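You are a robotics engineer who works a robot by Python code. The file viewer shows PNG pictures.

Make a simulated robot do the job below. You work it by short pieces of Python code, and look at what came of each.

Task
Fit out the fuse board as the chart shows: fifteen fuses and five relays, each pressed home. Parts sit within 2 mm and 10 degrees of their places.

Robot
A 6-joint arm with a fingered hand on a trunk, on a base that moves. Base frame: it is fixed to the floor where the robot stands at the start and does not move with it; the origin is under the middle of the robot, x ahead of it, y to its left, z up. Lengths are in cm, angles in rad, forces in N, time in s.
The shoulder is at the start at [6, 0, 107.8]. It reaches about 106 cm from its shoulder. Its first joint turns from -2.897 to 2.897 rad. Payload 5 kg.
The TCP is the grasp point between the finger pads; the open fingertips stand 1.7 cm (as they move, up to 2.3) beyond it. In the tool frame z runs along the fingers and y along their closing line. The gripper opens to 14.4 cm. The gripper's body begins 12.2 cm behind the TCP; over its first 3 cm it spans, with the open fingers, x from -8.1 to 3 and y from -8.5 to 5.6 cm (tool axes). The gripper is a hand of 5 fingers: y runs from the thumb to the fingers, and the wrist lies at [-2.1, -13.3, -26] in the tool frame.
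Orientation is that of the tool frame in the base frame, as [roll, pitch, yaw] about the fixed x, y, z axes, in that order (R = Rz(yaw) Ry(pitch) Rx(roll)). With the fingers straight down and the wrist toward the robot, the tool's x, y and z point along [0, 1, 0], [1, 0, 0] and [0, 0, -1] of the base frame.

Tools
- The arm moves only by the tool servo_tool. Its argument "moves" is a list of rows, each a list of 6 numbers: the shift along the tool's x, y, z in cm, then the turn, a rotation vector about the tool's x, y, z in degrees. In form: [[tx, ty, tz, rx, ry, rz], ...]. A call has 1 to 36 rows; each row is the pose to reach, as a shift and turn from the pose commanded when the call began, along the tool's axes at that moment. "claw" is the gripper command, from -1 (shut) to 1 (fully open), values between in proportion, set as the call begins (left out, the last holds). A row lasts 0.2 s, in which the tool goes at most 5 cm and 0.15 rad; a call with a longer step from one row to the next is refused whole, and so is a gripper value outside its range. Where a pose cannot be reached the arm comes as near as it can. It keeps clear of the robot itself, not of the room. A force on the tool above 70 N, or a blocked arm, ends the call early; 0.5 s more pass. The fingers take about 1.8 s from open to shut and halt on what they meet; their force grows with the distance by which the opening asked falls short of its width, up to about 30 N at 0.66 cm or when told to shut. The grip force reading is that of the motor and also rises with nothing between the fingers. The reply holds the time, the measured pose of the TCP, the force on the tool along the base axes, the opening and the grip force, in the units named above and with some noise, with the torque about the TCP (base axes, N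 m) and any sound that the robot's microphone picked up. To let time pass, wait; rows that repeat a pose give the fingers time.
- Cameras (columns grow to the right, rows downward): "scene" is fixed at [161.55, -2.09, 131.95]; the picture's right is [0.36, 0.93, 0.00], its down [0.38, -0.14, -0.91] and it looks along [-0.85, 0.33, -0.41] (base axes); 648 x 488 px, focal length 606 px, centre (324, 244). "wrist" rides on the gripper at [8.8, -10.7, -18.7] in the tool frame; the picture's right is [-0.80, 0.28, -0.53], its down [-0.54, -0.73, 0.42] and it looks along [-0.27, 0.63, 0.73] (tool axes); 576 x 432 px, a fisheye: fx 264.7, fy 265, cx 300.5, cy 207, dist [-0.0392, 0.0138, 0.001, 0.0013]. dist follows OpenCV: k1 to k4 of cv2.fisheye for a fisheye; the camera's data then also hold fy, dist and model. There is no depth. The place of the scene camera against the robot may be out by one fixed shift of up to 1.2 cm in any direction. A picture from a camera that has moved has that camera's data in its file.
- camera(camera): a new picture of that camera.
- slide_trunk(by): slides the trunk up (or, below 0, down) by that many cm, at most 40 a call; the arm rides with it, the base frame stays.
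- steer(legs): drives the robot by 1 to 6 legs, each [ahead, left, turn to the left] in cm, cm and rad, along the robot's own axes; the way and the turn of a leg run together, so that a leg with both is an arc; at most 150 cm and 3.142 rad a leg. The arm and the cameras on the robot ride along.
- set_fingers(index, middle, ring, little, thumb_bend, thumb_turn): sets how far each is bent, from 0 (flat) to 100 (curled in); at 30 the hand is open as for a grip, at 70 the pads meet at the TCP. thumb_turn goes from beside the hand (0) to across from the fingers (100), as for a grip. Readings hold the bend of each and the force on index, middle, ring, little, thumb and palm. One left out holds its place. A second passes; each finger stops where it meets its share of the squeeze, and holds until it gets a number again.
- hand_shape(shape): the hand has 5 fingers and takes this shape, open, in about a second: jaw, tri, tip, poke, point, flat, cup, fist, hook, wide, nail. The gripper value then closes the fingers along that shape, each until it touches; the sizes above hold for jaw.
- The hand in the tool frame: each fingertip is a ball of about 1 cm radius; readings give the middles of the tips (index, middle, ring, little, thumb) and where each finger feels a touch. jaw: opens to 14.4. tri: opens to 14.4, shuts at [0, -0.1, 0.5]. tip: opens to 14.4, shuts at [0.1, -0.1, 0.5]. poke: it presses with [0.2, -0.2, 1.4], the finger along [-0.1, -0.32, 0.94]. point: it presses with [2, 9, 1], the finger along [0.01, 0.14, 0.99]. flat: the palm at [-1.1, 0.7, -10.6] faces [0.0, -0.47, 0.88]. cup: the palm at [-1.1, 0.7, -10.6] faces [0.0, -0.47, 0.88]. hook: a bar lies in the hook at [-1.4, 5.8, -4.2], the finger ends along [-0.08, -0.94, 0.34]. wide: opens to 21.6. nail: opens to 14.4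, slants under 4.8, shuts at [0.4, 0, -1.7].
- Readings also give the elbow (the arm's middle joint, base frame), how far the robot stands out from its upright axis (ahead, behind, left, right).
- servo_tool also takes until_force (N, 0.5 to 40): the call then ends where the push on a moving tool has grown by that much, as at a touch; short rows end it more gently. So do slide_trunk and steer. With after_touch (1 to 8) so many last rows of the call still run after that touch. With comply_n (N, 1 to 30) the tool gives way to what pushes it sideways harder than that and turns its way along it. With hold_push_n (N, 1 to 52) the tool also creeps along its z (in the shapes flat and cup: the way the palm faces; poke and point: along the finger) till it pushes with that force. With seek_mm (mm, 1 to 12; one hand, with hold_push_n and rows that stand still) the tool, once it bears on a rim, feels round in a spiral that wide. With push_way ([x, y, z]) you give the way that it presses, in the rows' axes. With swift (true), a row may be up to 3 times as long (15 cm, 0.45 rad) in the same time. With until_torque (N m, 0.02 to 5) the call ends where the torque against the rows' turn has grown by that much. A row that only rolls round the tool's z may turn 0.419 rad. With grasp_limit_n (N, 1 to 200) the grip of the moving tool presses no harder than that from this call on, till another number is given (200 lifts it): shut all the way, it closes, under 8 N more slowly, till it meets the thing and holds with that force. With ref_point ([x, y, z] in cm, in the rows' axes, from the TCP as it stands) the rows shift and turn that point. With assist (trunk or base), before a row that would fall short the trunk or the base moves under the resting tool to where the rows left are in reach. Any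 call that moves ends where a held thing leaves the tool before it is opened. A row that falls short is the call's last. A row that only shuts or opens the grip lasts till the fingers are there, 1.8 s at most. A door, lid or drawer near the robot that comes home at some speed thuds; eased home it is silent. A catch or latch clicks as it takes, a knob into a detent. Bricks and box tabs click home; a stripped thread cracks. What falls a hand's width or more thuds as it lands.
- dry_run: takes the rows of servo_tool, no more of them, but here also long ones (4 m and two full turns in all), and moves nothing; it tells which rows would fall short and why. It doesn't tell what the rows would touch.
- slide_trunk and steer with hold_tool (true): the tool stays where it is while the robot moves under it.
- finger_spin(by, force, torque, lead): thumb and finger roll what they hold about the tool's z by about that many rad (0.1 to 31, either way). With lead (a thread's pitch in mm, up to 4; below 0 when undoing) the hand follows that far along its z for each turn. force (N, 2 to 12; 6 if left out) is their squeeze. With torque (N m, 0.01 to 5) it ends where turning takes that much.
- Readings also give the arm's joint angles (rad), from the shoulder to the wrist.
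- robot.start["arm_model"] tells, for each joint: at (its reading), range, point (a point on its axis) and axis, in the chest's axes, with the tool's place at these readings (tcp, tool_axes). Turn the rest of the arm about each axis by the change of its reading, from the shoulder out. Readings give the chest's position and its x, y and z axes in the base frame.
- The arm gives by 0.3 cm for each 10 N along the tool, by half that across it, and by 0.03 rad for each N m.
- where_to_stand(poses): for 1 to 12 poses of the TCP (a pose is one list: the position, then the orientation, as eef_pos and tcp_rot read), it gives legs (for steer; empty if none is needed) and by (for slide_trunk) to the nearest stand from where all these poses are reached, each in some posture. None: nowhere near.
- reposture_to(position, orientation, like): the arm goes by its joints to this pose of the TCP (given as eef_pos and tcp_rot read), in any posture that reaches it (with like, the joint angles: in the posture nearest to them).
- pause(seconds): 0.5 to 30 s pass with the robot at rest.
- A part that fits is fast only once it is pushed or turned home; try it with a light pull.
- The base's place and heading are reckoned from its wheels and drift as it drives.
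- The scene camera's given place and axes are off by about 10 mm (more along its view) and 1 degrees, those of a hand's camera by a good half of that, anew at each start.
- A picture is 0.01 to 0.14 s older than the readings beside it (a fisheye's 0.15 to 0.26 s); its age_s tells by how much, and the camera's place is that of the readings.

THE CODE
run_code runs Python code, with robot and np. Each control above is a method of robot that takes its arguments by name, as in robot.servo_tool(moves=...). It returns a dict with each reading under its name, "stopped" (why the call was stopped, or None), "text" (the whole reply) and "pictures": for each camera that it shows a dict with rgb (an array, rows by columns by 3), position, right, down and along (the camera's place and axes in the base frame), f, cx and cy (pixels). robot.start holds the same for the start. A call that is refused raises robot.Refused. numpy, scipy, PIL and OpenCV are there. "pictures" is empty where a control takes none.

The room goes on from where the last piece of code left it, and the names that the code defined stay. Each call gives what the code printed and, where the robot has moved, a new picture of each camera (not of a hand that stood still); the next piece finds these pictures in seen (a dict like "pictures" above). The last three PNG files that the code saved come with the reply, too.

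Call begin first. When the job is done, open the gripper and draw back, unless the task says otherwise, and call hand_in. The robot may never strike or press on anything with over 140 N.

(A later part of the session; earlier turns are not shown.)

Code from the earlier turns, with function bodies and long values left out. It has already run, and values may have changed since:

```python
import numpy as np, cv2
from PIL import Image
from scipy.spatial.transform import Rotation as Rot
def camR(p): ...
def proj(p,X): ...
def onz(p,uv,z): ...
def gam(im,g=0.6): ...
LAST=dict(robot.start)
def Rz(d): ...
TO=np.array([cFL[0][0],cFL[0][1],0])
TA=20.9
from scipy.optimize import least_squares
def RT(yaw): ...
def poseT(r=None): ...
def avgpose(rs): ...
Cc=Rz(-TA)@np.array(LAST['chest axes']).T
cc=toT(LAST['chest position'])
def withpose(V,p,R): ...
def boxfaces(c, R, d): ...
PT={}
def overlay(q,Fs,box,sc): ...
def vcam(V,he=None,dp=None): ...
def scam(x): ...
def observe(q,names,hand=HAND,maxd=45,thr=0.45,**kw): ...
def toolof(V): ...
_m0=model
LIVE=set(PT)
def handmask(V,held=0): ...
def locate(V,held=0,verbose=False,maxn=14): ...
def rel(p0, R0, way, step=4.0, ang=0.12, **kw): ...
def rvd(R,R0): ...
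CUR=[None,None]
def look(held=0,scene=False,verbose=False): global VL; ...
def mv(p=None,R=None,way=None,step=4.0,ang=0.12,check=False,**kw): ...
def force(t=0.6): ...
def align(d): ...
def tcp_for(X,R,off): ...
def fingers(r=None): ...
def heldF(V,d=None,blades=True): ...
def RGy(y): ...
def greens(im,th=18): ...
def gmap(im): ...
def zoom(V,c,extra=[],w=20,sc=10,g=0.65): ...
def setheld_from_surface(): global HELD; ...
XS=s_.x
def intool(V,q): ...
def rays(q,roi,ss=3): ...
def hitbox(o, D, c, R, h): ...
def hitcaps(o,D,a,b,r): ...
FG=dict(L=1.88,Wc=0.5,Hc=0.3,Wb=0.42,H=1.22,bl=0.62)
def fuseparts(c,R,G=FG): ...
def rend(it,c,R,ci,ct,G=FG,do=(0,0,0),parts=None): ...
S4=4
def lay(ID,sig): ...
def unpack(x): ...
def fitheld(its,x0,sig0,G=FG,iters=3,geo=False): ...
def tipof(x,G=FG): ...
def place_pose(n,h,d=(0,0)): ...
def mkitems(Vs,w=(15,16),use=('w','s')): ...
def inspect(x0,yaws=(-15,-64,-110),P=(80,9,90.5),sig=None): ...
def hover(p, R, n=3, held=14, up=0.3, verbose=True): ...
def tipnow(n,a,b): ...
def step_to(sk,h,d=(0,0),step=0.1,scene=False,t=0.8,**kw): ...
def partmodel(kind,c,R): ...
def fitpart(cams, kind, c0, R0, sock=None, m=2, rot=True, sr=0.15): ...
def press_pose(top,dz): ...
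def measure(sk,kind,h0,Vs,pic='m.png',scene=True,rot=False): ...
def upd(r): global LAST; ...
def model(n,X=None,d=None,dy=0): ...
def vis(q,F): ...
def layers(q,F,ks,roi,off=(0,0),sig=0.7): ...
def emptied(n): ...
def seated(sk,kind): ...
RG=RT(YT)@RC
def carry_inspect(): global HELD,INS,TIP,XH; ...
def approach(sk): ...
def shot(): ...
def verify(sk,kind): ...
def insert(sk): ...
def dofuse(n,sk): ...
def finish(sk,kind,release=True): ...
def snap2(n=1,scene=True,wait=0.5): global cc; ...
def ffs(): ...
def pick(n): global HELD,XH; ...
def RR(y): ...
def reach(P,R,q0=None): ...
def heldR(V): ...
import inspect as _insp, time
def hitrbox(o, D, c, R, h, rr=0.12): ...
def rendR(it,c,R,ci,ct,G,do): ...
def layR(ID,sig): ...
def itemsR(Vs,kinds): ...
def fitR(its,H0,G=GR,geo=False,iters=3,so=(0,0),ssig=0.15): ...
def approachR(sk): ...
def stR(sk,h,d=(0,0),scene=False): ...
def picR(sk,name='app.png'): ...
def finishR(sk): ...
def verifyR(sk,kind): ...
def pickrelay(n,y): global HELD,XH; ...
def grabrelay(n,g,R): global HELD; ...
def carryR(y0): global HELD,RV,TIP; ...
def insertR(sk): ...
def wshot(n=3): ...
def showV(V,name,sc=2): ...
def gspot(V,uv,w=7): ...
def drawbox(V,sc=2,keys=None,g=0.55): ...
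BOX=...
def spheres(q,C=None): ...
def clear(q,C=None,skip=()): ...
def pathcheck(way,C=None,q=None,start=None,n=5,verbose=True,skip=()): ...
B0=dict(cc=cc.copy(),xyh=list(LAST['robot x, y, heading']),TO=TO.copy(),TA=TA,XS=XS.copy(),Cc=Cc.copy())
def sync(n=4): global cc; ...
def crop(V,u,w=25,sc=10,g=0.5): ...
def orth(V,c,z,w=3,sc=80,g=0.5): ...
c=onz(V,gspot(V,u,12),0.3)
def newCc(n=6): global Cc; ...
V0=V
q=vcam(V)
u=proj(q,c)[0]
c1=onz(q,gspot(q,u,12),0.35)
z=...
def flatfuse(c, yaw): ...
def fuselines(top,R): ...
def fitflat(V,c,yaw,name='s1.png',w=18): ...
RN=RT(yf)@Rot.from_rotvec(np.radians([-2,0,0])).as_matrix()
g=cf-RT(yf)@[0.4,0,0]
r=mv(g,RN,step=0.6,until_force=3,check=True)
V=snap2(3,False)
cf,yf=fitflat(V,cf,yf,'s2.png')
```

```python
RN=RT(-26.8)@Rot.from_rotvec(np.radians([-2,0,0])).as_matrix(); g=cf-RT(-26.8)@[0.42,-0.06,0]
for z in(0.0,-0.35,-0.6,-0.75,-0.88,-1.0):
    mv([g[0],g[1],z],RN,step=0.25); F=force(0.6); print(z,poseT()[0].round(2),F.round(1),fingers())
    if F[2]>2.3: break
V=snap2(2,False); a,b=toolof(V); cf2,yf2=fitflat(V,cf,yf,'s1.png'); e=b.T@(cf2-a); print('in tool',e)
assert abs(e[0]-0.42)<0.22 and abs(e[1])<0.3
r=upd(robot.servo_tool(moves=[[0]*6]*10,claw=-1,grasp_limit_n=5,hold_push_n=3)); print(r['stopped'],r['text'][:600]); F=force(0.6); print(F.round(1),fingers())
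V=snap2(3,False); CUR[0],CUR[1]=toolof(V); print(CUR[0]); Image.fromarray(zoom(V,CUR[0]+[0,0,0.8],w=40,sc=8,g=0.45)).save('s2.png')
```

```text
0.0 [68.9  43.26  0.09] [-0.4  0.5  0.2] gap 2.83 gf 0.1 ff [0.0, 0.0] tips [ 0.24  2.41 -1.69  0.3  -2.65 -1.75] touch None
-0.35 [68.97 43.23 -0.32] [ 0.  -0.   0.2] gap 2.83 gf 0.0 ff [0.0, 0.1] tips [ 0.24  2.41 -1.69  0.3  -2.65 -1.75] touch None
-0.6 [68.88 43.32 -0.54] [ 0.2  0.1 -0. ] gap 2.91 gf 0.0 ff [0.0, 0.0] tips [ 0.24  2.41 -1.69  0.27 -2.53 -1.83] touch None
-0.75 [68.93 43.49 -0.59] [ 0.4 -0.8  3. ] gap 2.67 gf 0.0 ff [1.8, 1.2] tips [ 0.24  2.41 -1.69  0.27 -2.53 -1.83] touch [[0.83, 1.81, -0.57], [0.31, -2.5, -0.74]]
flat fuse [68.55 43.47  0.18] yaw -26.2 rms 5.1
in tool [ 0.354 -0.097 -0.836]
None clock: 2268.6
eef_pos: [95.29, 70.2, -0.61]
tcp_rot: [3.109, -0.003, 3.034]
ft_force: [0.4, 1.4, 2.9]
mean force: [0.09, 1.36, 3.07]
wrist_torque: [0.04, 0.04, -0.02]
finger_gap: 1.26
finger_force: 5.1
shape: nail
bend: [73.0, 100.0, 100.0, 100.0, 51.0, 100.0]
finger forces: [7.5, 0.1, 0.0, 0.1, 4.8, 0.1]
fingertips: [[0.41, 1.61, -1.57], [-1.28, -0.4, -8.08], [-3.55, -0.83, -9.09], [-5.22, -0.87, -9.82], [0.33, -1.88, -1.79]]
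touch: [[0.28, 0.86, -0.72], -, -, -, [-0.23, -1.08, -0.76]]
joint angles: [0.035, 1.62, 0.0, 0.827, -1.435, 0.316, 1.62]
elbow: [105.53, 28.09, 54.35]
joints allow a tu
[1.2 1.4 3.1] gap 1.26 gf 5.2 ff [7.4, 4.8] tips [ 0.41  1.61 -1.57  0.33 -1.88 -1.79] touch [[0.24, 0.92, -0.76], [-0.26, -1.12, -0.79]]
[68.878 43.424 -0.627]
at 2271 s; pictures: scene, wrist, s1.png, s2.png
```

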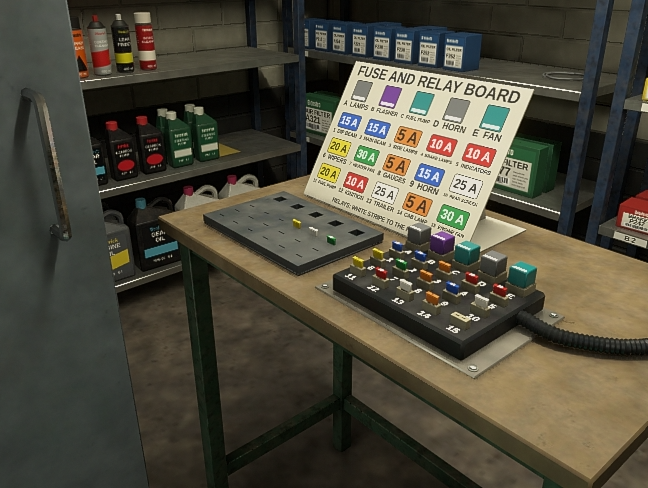

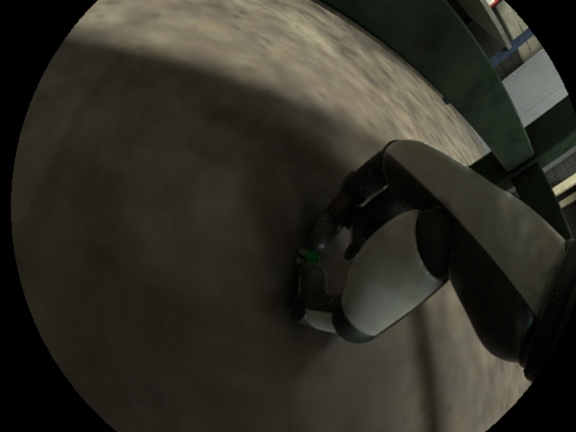

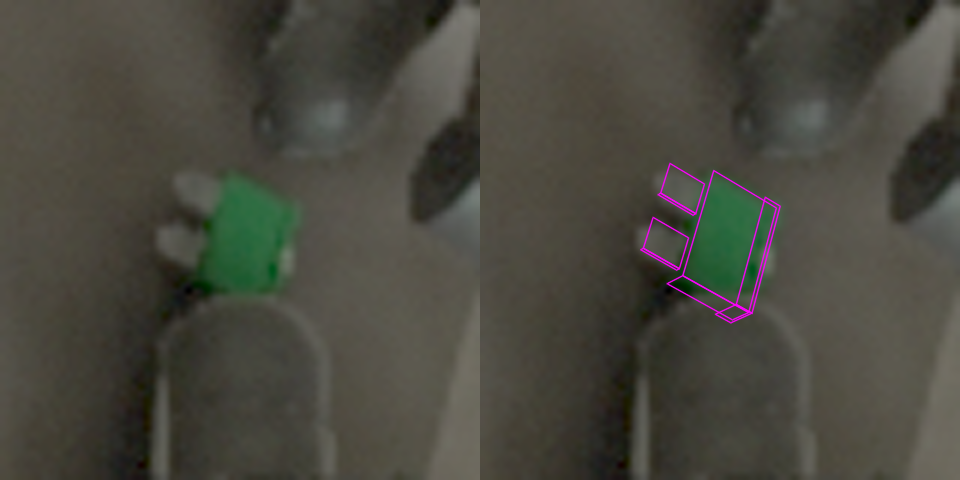

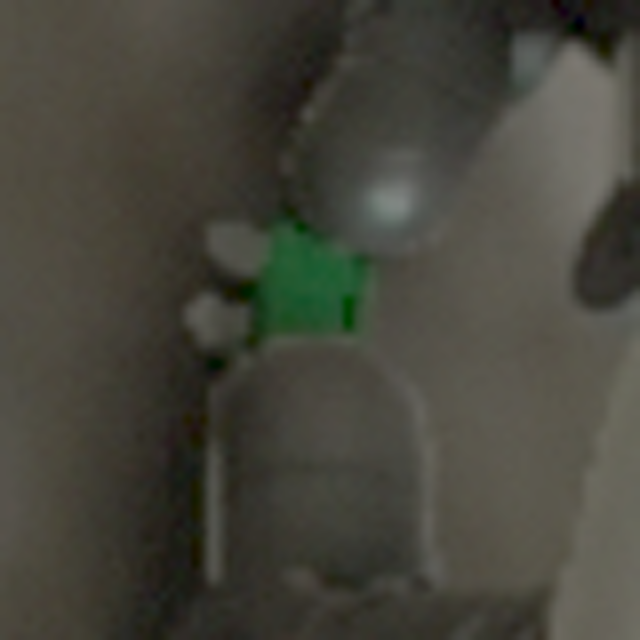

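```python
p0=CUR[0].copy(); RN=CUR[1]
r=mv(p0+[0,0,0.9],RN,step=0.45); F=force(0.8); print(r['stopped'],F.round(1),fingers())
V=snap2(2,False); ims=[zoom(V,toolof(V)[0]+[0,0,0.8],w=30,sc=8,g=0.45)]
assert min(ffs())>2
r=mv(way=[(p0+[0.5,-3,1.3],RN),(p0+[1,-6,2.5],RN)],step=1,check=True); F=force(0.8); print(r['stopped'],F.round(1),fingers())
V=snap2(2,False); ims.append(zoom(V,toolof(V)[0]+[0,0,0.8],w=30,sc=8,g=0.45)); Image.fromarray(np.hstack(ims)).save('s1.png'); print(clear(LAST['joint angles']))
```

```text
None [-0.3  0.1  0.4] gap 1.21 gf 4.7 ff [5.0, 5.0] tips [ 0.39  1.57 -1.55  0.33 -1.88 -1.79] touch [[-0.13, 0.75, -0.78], [-0.19, -1.05, -0.67]]
None [0.2 0.1 0.1] gap 1.20 gf 5.2 ff [4.8, 4.7] tips [ 0.39  1.57 -1.55  0.33 -1.88 -1.79] touch [[-0.11, 0.91, -0.76], [-0.16, -1.12, -0.74]]
(4.2, 'hand4', 'rB')
at 2277 s; pictures: scene, wrist, s1.png
```

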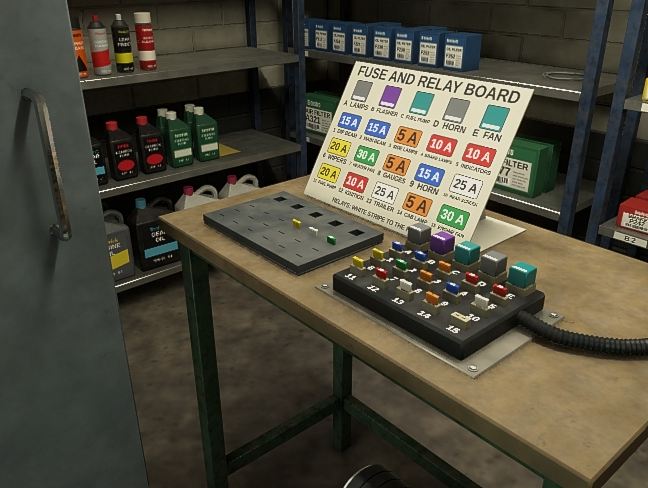

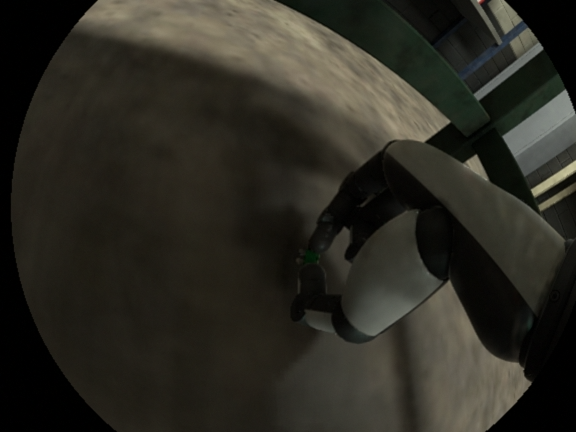

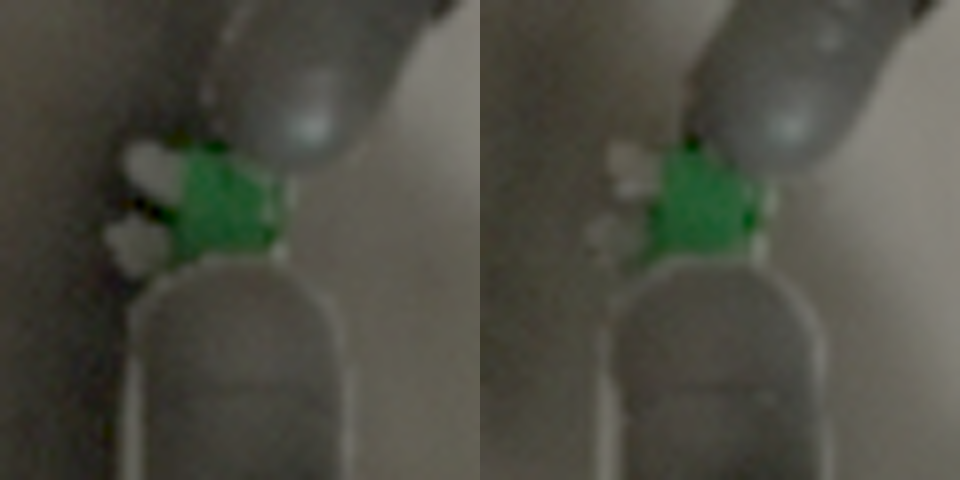

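```python
def hv(g=0.5):
    V=snap2(1,False); return zoom(V,toolof(V)[0]+toolof(V)[1]@[0,0,-0.8],w=24,sc=6,g=g)
ims=[hv()]; force(8); print(fingers()); ims.append(hv()); assert min(ffs())>2
x,y,h=LAST['robot x, y, heading']; d=Rz(-np.degrees(h))@Rz(TA)@np.array([-2,-19,0])
r=upd(robot.steer(legs=[[float(d[0]),float(d[1]),0.0]],until_force=10)); print(r['stopped']); sync(2); print(fingers()); ims.append(hv())
Image.fromarray(np.hstack(ims)).save('s1.png')
```

```text
gap 1.20 gf 5.2 ff [4.8, 4.9] tips [ 0.39  1.57 -1.55  0.33 -1.88 -1.79] touch [[-0.12, 0.81, -0.85], [-0.24, -1.07, -0.82]]
None
chest [ 60.23 -60.01  59.79] tool [67.74 17.93  1.78] [0.058, 1.405, 0.0, 1.243, -2.162, 0.337, 2.344]
gap 1.20 gf 5.2 ff [4.8, 4.8] tips [ 0.39  1.57 -1.55  0.33 -1.88 -1.79] touch [[-0.07, 0.79, -0.75], [-0.24, -1.1, -0.7]]
at 2292 s; pictures: scene, wrist, s1.png
```

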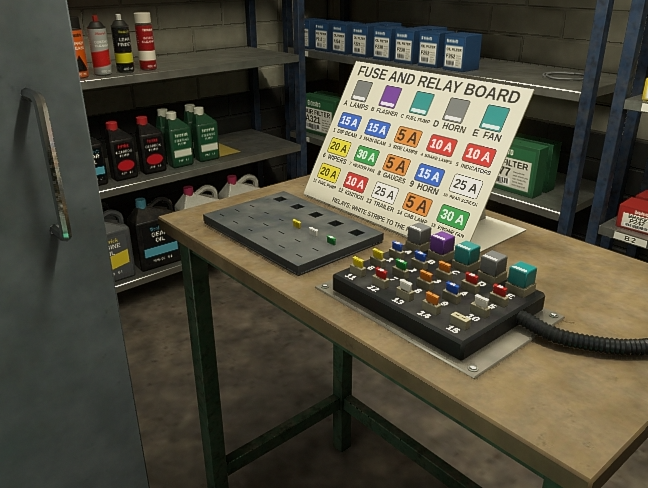

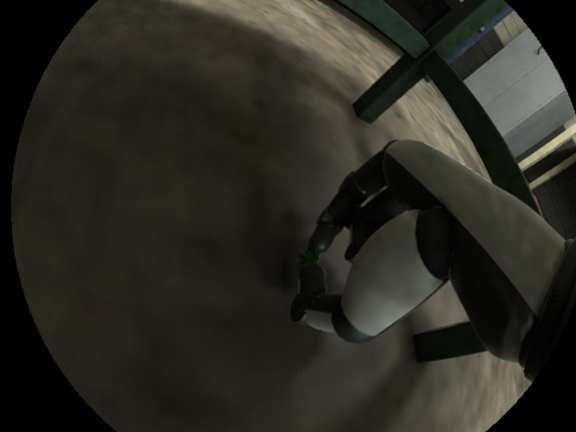

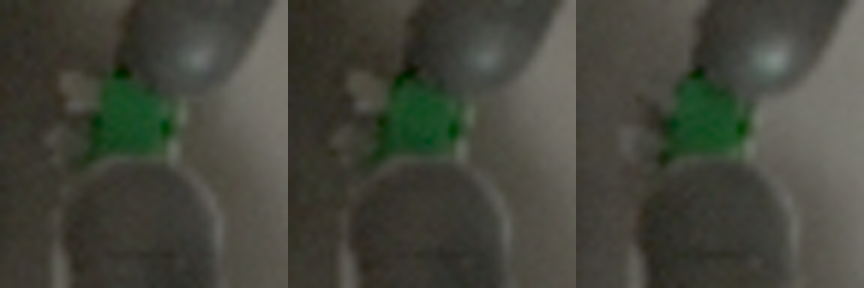

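```python
way=[([65,11,9],RT(-38)),([66,1,22],RT(-42)),([73,-8,36],RT(-48)),([86,-16,38],RT(-52))]
q,o=pathcheck(way); assert min(a[0][0] for a in o)>4
r=mv(way=way,check=True,step=2.0); print(r['stopped'],fingers()); assert min(ffs())>2
print([clear(LAST['joint angles'],cc+[0,0,z]) for z in(0,15,30,38)])
r=upd(robot.slide_trunk(by=38)); print(r['stopped'],r['trunk travel left (down, up)']); sync(1); print(fingers()); assert min(ffs())>2
way=[([86,-16,99],RT(-52)),([80,-8,100],RT(-40))]; q,o=pathcheck(way); assert min(a[0][0] for a in o)>4
r=mv(way=way,check=True,step=2.0); print(r['stopped'],fingers())
Image.fromarray(hv(0.7)).save('s1.png')
```

```text
[65. 11.  9.] [-0.03  1.13  0.    1.61 -1.98  0.48  2.35] ((8.9, 'hand6', 'rR'), np.float64(0.0))
[66.  1. 22.] [-0.03  0.68  0.    2.09 -1.97  0.52  2.39] ((9.1, 'hand6', 'FR'), np.float64(0.0))
[73. -8. 36.] [ 0.12  0.17  0.    2.39 -1.53  0.48  1.88] ((8.8, 'hand3', 'FR'), np.float64(0.0))
[ 86. -16.  38.] [ 0.54  0.04  0.    2.47 -1.57  0.26  1.75] ((9.5, 'hand3', 'FR'), np.float64(0.0))
None gap 1.12 gf 5.2 ff [4.3, 4.1] tips [ 0.46  1.5  -1.69  0.31 -1.92 -1.65] touch [[-0.09, 0.86, -0.86], [-0.14, -1.17, -0.71]]
[(15.6, 'hand3', 'FR'), (15.6, 'hand3', 'FR'), (12.9, 'hand4', 'top'), (11.4, 'hand3', 'top')]
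None [-38.7, 20.3]
chest [ 60.27 -60.07  97.52] tool [ 85.88 -16.15  75.92] [0.536, 0.033, 0.0, 2.477, -1.543, 0.258, 1.716]
gap 1.12 gf 5.1 ff [5.0, 5.0] tips [ 0.46  1.5  -1.69  0.36 -1.85 -1.77] touch [[-0.18, 0.82, -0.79], [-0.08, -1.05, -0.7]]
[ 86. -16.  99.] [ 0.53 -0.34  0.    2.18 -0.56  0.84  0.35] ((11.7, 'hand3', 'top'), np.float64(0.0))
[ 80.  -8. 100.] [ 0.36 -0.22  0.    2.05 -0.53  0.83  0.3 ] ((16.4, 'hand0', 'top'), np.float64(0.0))
None gap 1.07 gf 5.1 ff [4.3, 4.1] tips [ 0.4   1.53 -1.56  0.36 -1.85 -1.77] touch [[-0.06, 0.77, -0.73], [-0.19, -1.12, -0.71]]
at 2310 s; pictures: scene, wrist, s1.png
```

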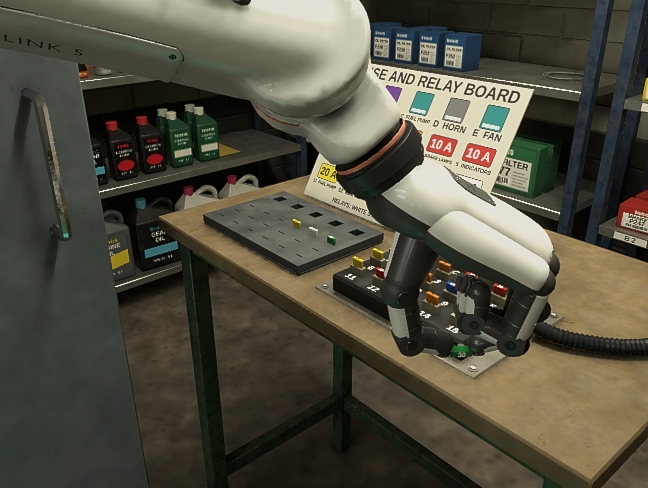

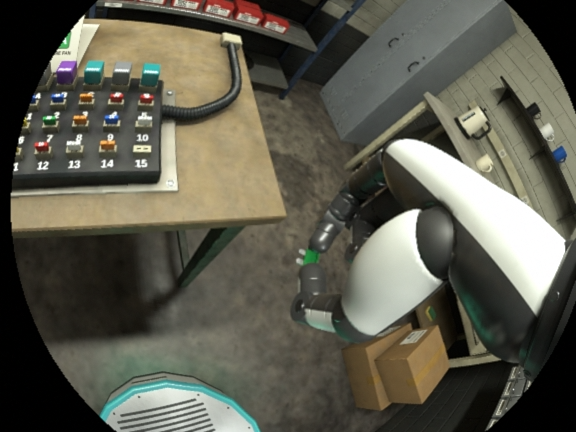

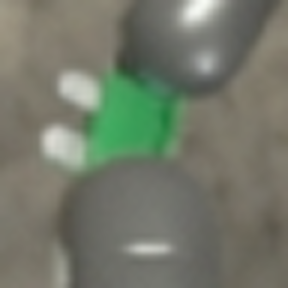

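```python
way=[([78,8,99],RT(-15)),([74,12,98],RT(-5))]; q,o=pathcheck(way); assert min(a[0][0] for a in o)>3
r=mv(way=way,check=True,step=2.0); print(r['stopped'],fingers()); newCc(4); sync(3)
V=snap2(2,True); q=vcam(V); k=proj(q,PT['8'])[0].astype(int); q2=dict(q); q2['rgb']=gam(q['rgb'],0.7)
Image.fromarray(overlay(q2,[model(n) for n in LIVE if n[:2]=='f_' or n=='15'],(k[0]-100,k[1]-100,k[0]+100,k[1]+100),5)).save('s1.png')
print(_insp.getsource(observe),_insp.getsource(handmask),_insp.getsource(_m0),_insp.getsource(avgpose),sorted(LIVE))
```

```text
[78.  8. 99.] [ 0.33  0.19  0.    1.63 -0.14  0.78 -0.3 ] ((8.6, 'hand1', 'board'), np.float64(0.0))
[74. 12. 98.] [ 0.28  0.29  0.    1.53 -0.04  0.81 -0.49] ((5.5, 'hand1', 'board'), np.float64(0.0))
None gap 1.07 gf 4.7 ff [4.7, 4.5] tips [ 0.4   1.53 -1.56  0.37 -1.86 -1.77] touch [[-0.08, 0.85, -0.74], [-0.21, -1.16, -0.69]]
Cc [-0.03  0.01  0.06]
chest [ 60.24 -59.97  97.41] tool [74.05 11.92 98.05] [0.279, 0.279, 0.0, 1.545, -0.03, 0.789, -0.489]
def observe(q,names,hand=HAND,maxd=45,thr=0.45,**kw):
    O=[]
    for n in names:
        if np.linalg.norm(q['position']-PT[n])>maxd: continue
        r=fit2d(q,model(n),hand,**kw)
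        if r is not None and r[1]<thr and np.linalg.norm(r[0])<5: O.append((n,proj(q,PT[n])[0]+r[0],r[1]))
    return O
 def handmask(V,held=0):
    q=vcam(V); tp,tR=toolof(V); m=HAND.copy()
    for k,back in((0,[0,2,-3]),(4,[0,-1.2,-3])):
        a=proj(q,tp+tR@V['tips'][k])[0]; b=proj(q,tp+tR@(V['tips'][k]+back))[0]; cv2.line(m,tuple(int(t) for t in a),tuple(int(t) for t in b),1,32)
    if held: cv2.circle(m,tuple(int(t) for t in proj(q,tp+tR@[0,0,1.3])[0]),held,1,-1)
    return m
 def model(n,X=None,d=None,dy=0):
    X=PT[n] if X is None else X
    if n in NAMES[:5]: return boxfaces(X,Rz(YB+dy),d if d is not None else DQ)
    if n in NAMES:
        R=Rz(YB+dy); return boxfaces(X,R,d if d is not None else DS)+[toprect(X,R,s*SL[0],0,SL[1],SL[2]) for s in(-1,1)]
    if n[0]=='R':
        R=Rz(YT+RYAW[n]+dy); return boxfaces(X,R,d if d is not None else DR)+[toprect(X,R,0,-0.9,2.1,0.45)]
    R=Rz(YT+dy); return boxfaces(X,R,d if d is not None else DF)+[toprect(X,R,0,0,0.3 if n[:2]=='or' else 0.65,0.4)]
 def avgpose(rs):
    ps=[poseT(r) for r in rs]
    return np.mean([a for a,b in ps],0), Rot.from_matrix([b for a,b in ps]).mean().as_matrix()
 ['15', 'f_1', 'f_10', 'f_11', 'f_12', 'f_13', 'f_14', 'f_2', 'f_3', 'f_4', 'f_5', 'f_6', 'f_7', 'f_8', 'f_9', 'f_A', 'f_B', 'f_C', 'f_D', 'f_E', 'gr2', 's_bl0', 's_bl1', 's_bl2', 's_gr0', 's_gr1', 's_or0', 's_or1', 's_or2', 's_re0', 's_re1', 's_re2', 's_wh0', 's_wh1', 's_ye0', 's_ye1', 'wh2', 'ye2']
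at 2318 s; pictures: scene, wrist, s1.png
```

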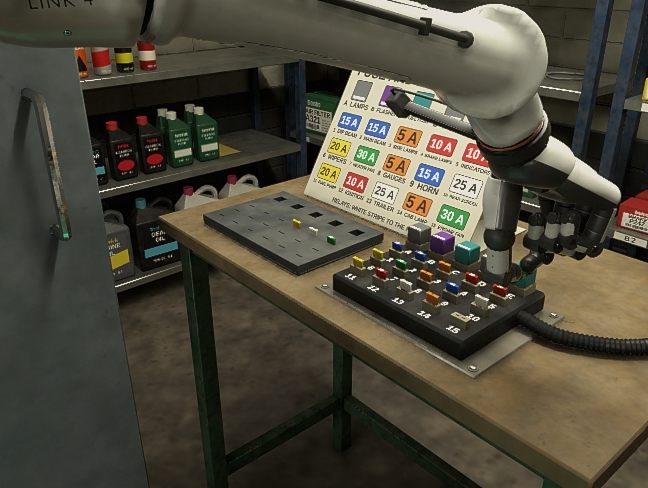

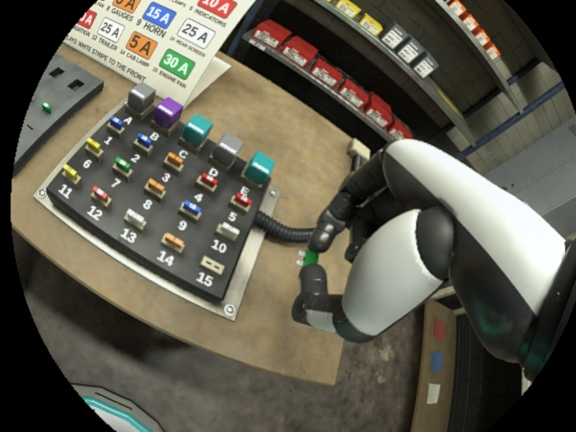

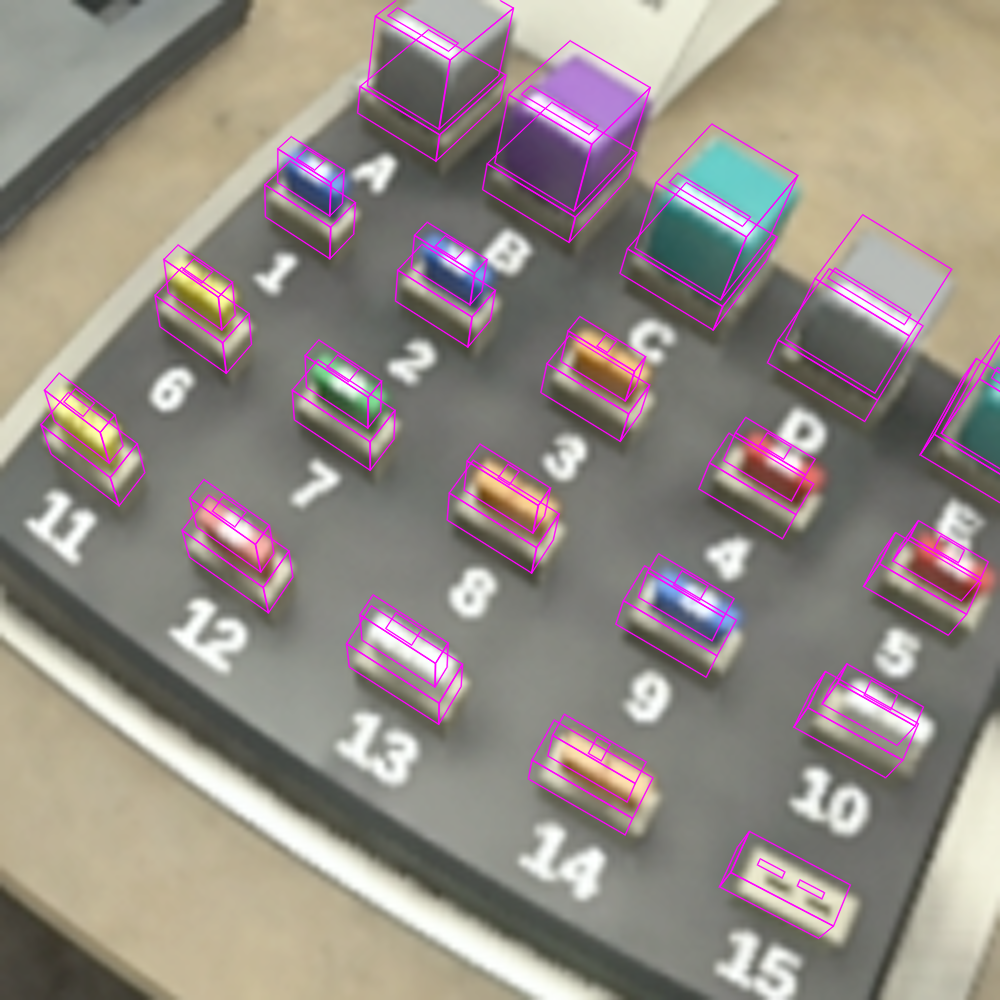

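```python
SCAM0=scam(XS)
def scam(x): return dict(SCAM0)
Vs=[V]
for P,y in(([68,14,99],-25),([63,16,99],15)):
    r=mv(P,RT(y),check=True,step=2); Vs.append(snap2(2,True)); CUR[0],CUR[1]=toolof(Vs[-1])
print(fingers())
def regfit(Vs,x0):
    x=np.array(x0,float); c0=np.array([58,18,0.])
    def camx(V,x):
        q=vcam(V,None,np.zeros(6)); R=Rz(x[2]); return withpose(q,R@(q['position']-c0)+c0+[x[0],x[1],x[3]],R@camR(q))
    for rep in range(2):
        OO=[observe(camx(V,x),[n for n in LIVE if n[:2]=='f_' or n=='15'],handmask(V,14),42,sig=0.8) for V in Vs]
        f=lambda x:np.concatenate([(proj(camx(V,x),np.array([PT[t[0]] for t in O]))-np.array([t[1] for t in O])).ravel() for V,O in zip(Vs,OO)])
        s=least_squares(f,x,loss='soft_l1',f_scale=0.3); x=s.x; print([len(O) for O in OO],x.round(3),f(x).std().round(2))
    return x,c0
xr,c0=regfit(Vs,[0,0.3,0,0])
def Ry_(a): return Rot.from_rotvec([0,np.radians(a),0]).as_matrix()
def Rx_(a): return Rot.from_rotvec([np.radians(a),0,0]).as_matrix()
for C in(cc,np.array([52,-52,cc[2]]),np.array([60,-52,cc[2]])):
    print(C); q=None
    for nm,P,Rq in(('down',[81,11,85.5],RT(-110)),('mid',[81,11,92],RT(-20)),('v70',[81,11,92],RT(70)),('pick',[81,11,86],RT(70)@Ry_(-45)),('up',[80,9,95],RT(0)),('v-90',[78,9,95],RT(-90)),('ins',[67,10.5,92.5],RT(-91.5)@Ry_(45)),('gr2',[35.5,18,90],RG)):
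        q,e=reach(np.array(P)-(C-cc),Rq,q); print('  ',nm,q,e)
```

```text
gap 1.03 gf 5.4 ff [4.4, 4.3] tips [ 0.4   1.53 -1.56  0.38 -1.89 -1.73] touch [[-0.06, 0.81, -0.69], [-0.26, -1.11, -0.68]]
[10, 18, 10] [-0.295  0.25  -0.048  0.071] 0.26
[7, 17, 11] [-0.299  0.24  -0.037  0.093] 0.28
[ 60.24  -59.972  97.41 ]
   down [ 0.11  0.77  0.    1.1  -1.18  1.77  1.39] 0.0
   mid [ 0.34  0.33  0.    1.62 -0.17  0.63 -0.14] 0.0
   v70 [ 0.5   0.88  0.    0.75 -0.    1.97 -2.37] 0.0
   pick [ 0.52  0.41  0.    1.76  0.92  0.91 -3.  ] 2.12
   up [ 0.42  0.29  0.    1.59  0.18  0.8  -0.86] 0.0
   v-90 [ 0.08  0.49  0.    1.31 -1.14  1.6   1.18] 0.0
   ins [-0.15  0.19  0.    2.04 -1.57  0.93  2.73] 0.0
   gr2 [-0.38  0.57  0.    1.33 -0.67  0.79  0.54] 0.0
[ 52.   -52.    97.41]
   down [ 0.26  0.58  0.    1.42 -1.12  1.53  1.46] 0.0
   mid [ 0.55  0.23  0.    1.75  0.07  0.62 -0.52] 0.0
   v70 [ 0.66  0.78  0.    0.93 -0.06  2.02 -2.57] 0.0
   pick [ 0.7   0.36  0.    1.79  0.74  1.04 -3.  ] 3.85
   up [ 0.63  0.22  0.    1.7   0.31  0.88 -1.17] 0.0
   v-90 [ 0.24  0.3   0.    1.59 -1.08  1.39  1.19] 0.0
   ins [ 0.04 -0.02  0.    2.3  -1.66  0.75  2.81] 0.0
   gr2 [-0.3   0.28  0.    1.75 -0.63  0.61  0.57] 0.0
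[ 60.   -52.    97.41]
   down [ 0.13  0.53  0.    1.49 -1.12  1.6   1.54] 0.0
   mid [ 0.4   0.13  0.    1.87 -0.08  0.56 -0.24] 0.0
   v70 [ 0.57  0.61  0.    1.2   0.06  1.81 -2.45] 0.0
   pick [ 0.58  0.24  0.    1.96  0.87  0.92 -3.  ] 3.35
   up [ 0.49  0.1   0.    1.84  0.27  0.78 -0.99] 0.0
   v-90 [ 0.09  0.26  0.    1.64 -1.12  1.49  1.27] 0.0
   ins [-0.18 -0.01  0.    2.28 -1.6   0.94  2.79] 0.0
   gr2 [-0.44  0.36  0.    1.64 -0.75  0.71  0.71] 0.0
at 2323 s; pictures: scene, wrist
```

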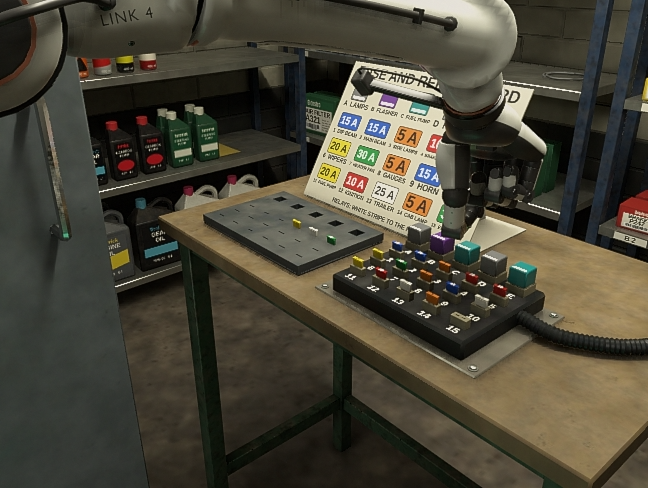

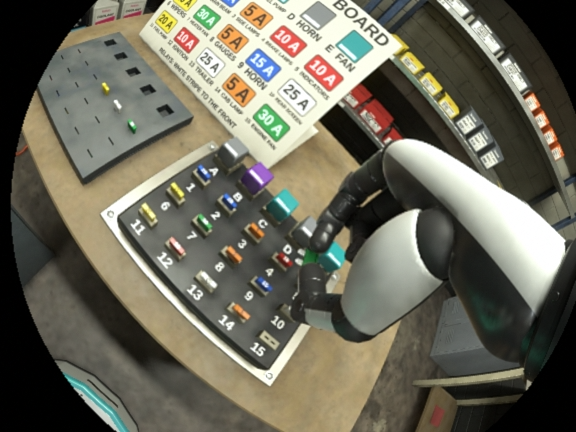

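```python
dreg=np.array([xr[0],xr[1],0.04]); TO=TO-Rz(TA)@dreg; sync(3); look(14,False,True); print(CUR[0],fingers())
for C in(cc,np.array([60,-53,cc[2]]),np.array([66,-54,cc[2]]),np.array([72,-55,cc[2]])):
    print(C)
    f=lambda P,Rq,q0: reach(np.array(P)-(C-cc),Rq,q0)
    for chi in(40,50,60):
        print('  chi',chi,'down',*f([81,11,86],RT(chi-180),[0.1,0.7,0,1.2,-1.2,1.8,1.4]),'hov',f([81,11,91],RT(chi-180),[0.1,0.7,0,1.2,-1.2,1.8,1.4])[1],'pick',*f([81,11,86],RT(chi)@Ry_(-45),[0.5,0.4,0,1.7,0.9,0.9,-2.7]))
    print('  ins',*f([67,10.5,92.5],RT(-91.5)@Ry_(45),[-0.15,0.2,0,2,-1.5,0.9,2.7]),*f([67,10.5,92.5],RT(-91.5)@Ry_(55),[-0.15,0.2,0,2,-1.5,0.9,2.7]))
```

```text
chest [ 59.92 -59.7   97.45] tool [62.79 16.24 99.01] [0.148, 0.393, 0.0, 1.358, 0.08, 0.948, -0.815]
n 13 rms 0.17 dp [-0.008 -0.002  0.02 ] [-0.031 -0.017  0.063]
[62.753 16.274 99.064] gap 1.03 gf 4.9 ff [4.6, 4.3] tips [ 0.4   1.53 -1.56  0.38 -1.89 -1.73] touch [[-0.09, 0.82, -0.8], [-0.19, -1.06, -0.59]]
[ 59.919 -59.702  97.45 ]
  chi 40 down [ 0.15  1.09  0.    0.54 -1.49  2.51  1.23] 0.0 hov 0.14 pick [ 0.37  0.28  0.    1.99  1.64  0.3  -3.  ] 0.8
  chi 50 down [ 0.14  0.95  0.    0.78 -1.32  2.2   1.35] 0.0 hov 0.0 pick [ 0.44  0.31  0.    1.95  1.38  0.51 -3.  ] 0.83
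  chi 60 down [ 0.13  0.85  0.    0.95 -1.23  1.97  1.39] 0.0 hov 0.0 pick [ 0.5   0.35  0.    1.87  1.13  0.72 -3.  ] 1.3
  ins [-0.15  0.18  0.    2.05 -1.58  0.92  2.74] 0.0 [-0.16  0.18  0.    2.12 -1.77  0.93  3.  ] 1.09
[ 60.   -53.    97.45]
  chi 40 down [ 0.16  0.76  0.    1.1  -1.21  2.12  1.59] 0.0 hov 0.0 pick [ 0.43  0.13  0.    2.16  1.58  0.35 -3.  ] 1.36
  chi 50 down [ 0.15  0.69  0.    1.22 -1.17  1.95  1.58] 0.0 hov 0.0 pick [ 0.5   0.16  0.    2.12  1.32  0.55 -3.  ] 1.54
  chi 60 down [ 0.14  0.62  0.    1.33 -1.15  1.79  1.55] 0.0 hov 0.0 pick [ 0.55  0.21  0.    2.04  1.08  0.74 -3.  ] 2.18
  ins [-0.17  0.02  0.    2.25 -1.6   0.94  2.79] 0.0 [-0.19  0.02  0.    2.3  -1.76  0.96  3.  ] 1.47
[ 66.   -54.    97.45]
  chi 40 down [ 0.07  0.77  0.    1.09 -1.21  2.19  1.62] 0.0 hov 0.0 pick [ 0.29  0.11  0.    2.19  1.72  0.23 -3.  ] 1.54
  chi 50 down [ 0.06  0.71  0.    1.2  -1.18  2.03  1.61] 0.0 hov 0.0 pick [ 0.36  0.12  0.    2.17  1.46  0.44 -3.  ] 1.44
  chi 60 down [ 0.04  0.64  0.    1.31 -1.15  1.86  1.58] 0.0 hov 0.0 pick [ 0.43  0.16  0.    2.11  1.21  0.64 -3.  ] 1.84
  ins [-0.31  0.08  0.    2.18 -1.57  1.07  2.77] 0.0 [-0.34  0.08  0.    2.24 -1.73  1.09  3.  ] 1.11
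[ 72.   -55.    97.45]
  chi 40 down [-0.01  0.8   0.    1.03 -1.23  2.28  1.64] 0.0 hov 0.0 pick [ 0.14  0.1   0.    2.18  1.87  0.11 -3.  ] 1.85
  chi 50 down [-0.03  0.74  0.    1.15 -1.19  2.12  1.62] 0.0 hov 0.0 pick [ 0.22  0.11  0.    2.19  1.61  0.32 -3.  ] 1.44
  chi 60 down [-0.05  0.67  0.    1.26 -1.17  1.95  1.6 ] 0.0 hov 0.0 pick [ 0.29  0.13  0.    2.16  1.35  0.52 -3.  ] 1.57
  ins [-0.44  0.16  0.    2.08 -1.54  1.18  2.75] 0.0 [-0.46  0.17  0.    2.15 -1.71  1.2   3.  ] 0.69
at 2325 s; pictures: scene, wrist
```

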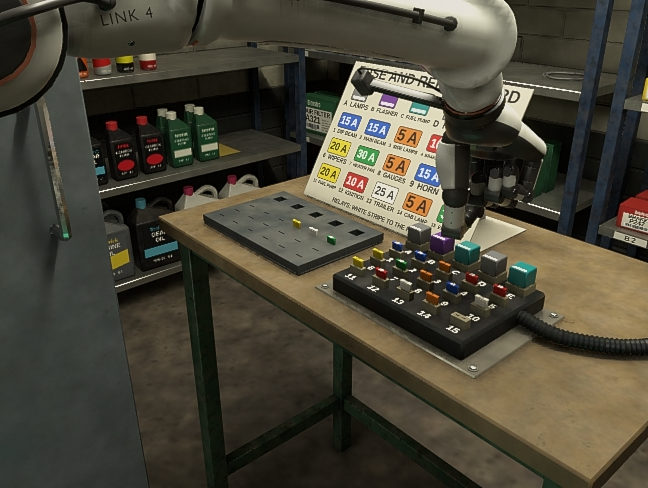

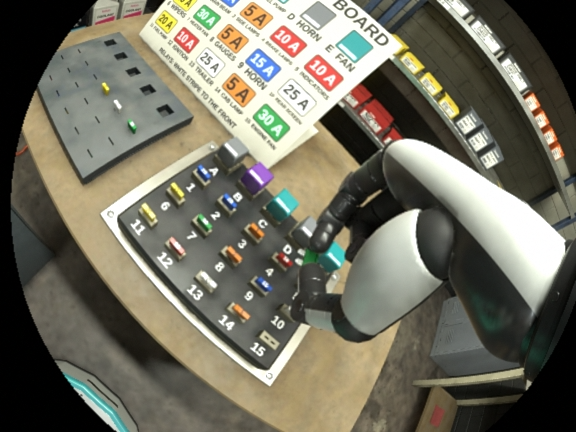

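```python
BOX['board']=[44.5,70.5,7,29,86,92.1]; BOX['rel']=[47,69,23,26.5,86,93.3]; BOX['cond']=[70,84,17,21,86,89.5]
RN=RT(-120)@Rx_(-2); PD=np.array([82,10.5,86.])
way=[([74,12,99],RT(-40)),([82,10.5,95],RT(-100)),([82,10.5,88],RN)]; q,o=pathcheck(way,skip=('top','apF','apR','FR'))
r=mv(way=way,check=True,step=2); print(r['stopped'],fingers()); assert min(ffs())>2
force(0.6); CUR[0],CUR[1]=poseT()
r=mv([82,10.5,86.2],RN,step=0.4,until_force=2.5); print(r['stopped'],force(0.6).round(1))
for z in np.arange(86.0,84.9,-0.14):
    mv([82,10.5,z],RN,step=0.2); F=force(0.6); print(round(z,2),poseT()[0].round(2),F.round(1),fingers())
    if F[2]>1.0: break
V=snap2(2,True); Image.fromarray(zoom(V,toolof(V)[0]+[0,0,0.8],w=40,sc=7)).save('s1.png')
```

```text
[74. 12. 99.] [ 0.14  0.28  0.    1.51 -0.71  0.97  0.53] ((6.9, 'hand0', 'board'), np.float64(0.0))
[82.  10.5 95. ] [ 0.14  0.62  0.    1.11 -1.2   1.76  1.16] ((6.7, 'hand1', 'board'), np.float64(0.0))
[82.  10.5 88. ] [ 0.13  0.84  0.    0.93 -1.3   2.03  1.33] ((2.7, 'hand10', 'cond'), np.float64(0.0))
None gap 1.03 gf 4.6 ff [4.4, 4.2] tips [ 0.4   1.53 -1.56  0.29 -1.96 -1.7 ] touch [[-0.11, 0.85, -0.69], [-0.16, -1.1, -0.65]]
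None [-0.1 -0.1 -0.2]
86.0 [82.   10.6  85.93] [0.2 0.2 0. ] gap 1.03 gf 5.4 ff [5.0, 5.0] tips [ 0.4   1.53 -1.56  0.29 -1.96 -1.7 ] touch [[-0.01, 0.84, -0.74], [-0.23, -1.06, -0.73]]
85.86 [81.94 10.74 85.95] [ 0.1 -0.2 -0.1] gap 1.06 gf 5.1 ff [5.0, 4.8] tips [ 0.4   1.53 -1.56  0.42 -1.85 -1.66] touch [[-0.13, 0.78, -0.75], [-0.13, -1.14, -0.62]]
85.72 [81.98 10.67 85.61] [-0.1  0.1  0.2] gap 1.06 gf 5.4 ff [5.0, 4.8] tips [ 0.4   1.53 -1.56  0.42 -1.85 -1.66] touch [[-0.04, 0.79, -0.76], [-0.16, -1.13, -0.61]]
85.58 [82.03 10.48 85.56] [ 0.2 -0.2 -0.1] gap 1.05 gf 4.8 ff [4.7, 4.5] tips [ 0.4   1.53 -1.56  0.27 -1.92 -1.72] touch [[-0.12, 0.75, -0.63], [-0.28, -1.14, -0.78]]
85.44 [82.13 10.65 85.51] [-0.4  0.8  2.6] gap 1.12 gf 4.6 ff [5.5, 5.6] tips [ 0.4   1.53 -1.56  0.27 -1.92 -1.72] touch [[0.02, 0.82, -0.66], [-0.23, -1.07, -0.67]]
at 2340 s; pictures: scene, wrist, s1.png
```

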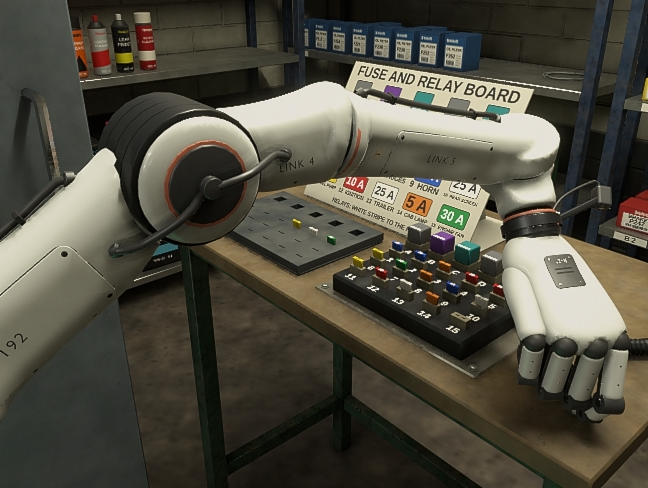

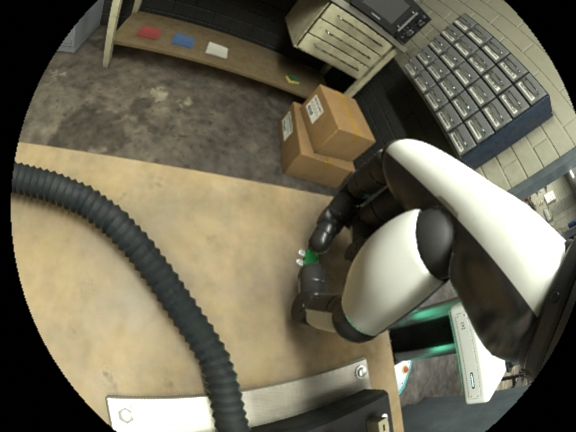

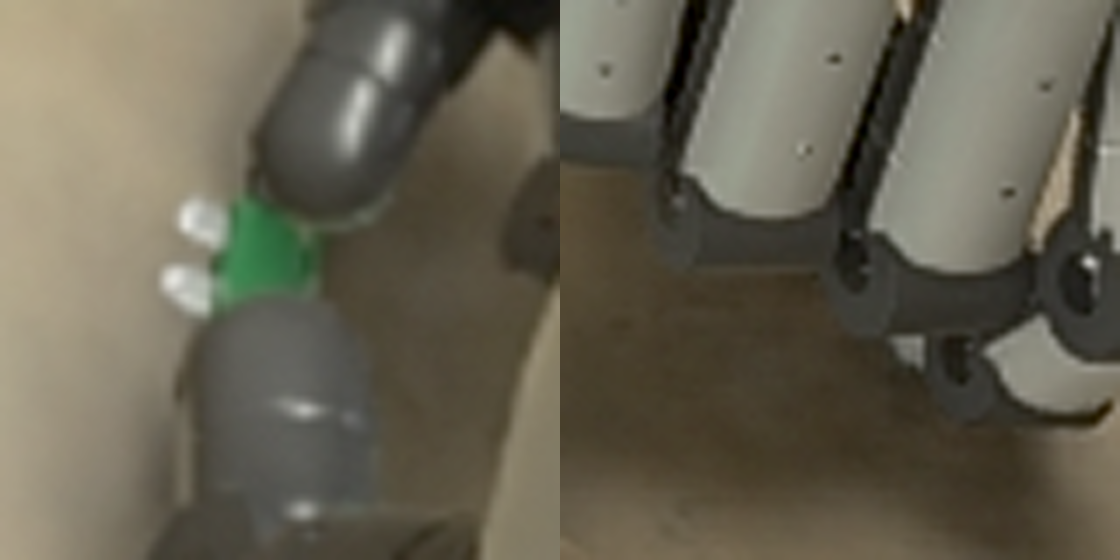

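```python
ZB=86.1
mv([82,10.5,85.6],RN,step=0.2); mv(claw=-0.62,grasp_limit_n=3); force(0.5); print(fingers())
r=mv([82,10.5,88],RN,step=0.5); V=snap2(2,False); CUR[0],CUR[1]=toolof(V)
cf,yf=fitflat(V,np.r_[(np.array([82,10.55,0])+RT(-120)@[0.38,-0.1,0])[:2],ZB+0.23],-120,None)
FV=[]
for P,y in(([86,14,91],-60),([86,13,91],-10)):
    mv(P,RT(y),check=True,step=2); V=snap2(3,True); CUR[0],CUR[1]=locate(V,0,True); FV.append(V); cf,yf=fitflat(V,cf,yf,'s%d.png'%len(FV))
```

```text
gap 2.68 gf 0.1 ff [0.1, 0.0] tips [ 0.31  2.41 -1.43  0.29 -2.48 -1.68] touch None
flat fuse [82.02 11.2  86.33] yaw -116.2 rms 19.9
n 2 rms 0.14 dp [0.05  0.027 0.01 ] [-0.005  0.004 -0.038]
flat fuse [81.99 11.07 86.33] yaw -115.6 rms 12.1
n 5 rms 0.10 dp [-0.046  0.075 -0.015] [ 0.001 -0.019  0.013]
flat fuse [81.93 11.04 86.33] yaw -116.2 rms 10.9
at 2352 s; pictures: scene, wrist, s1.png, s2.png
```

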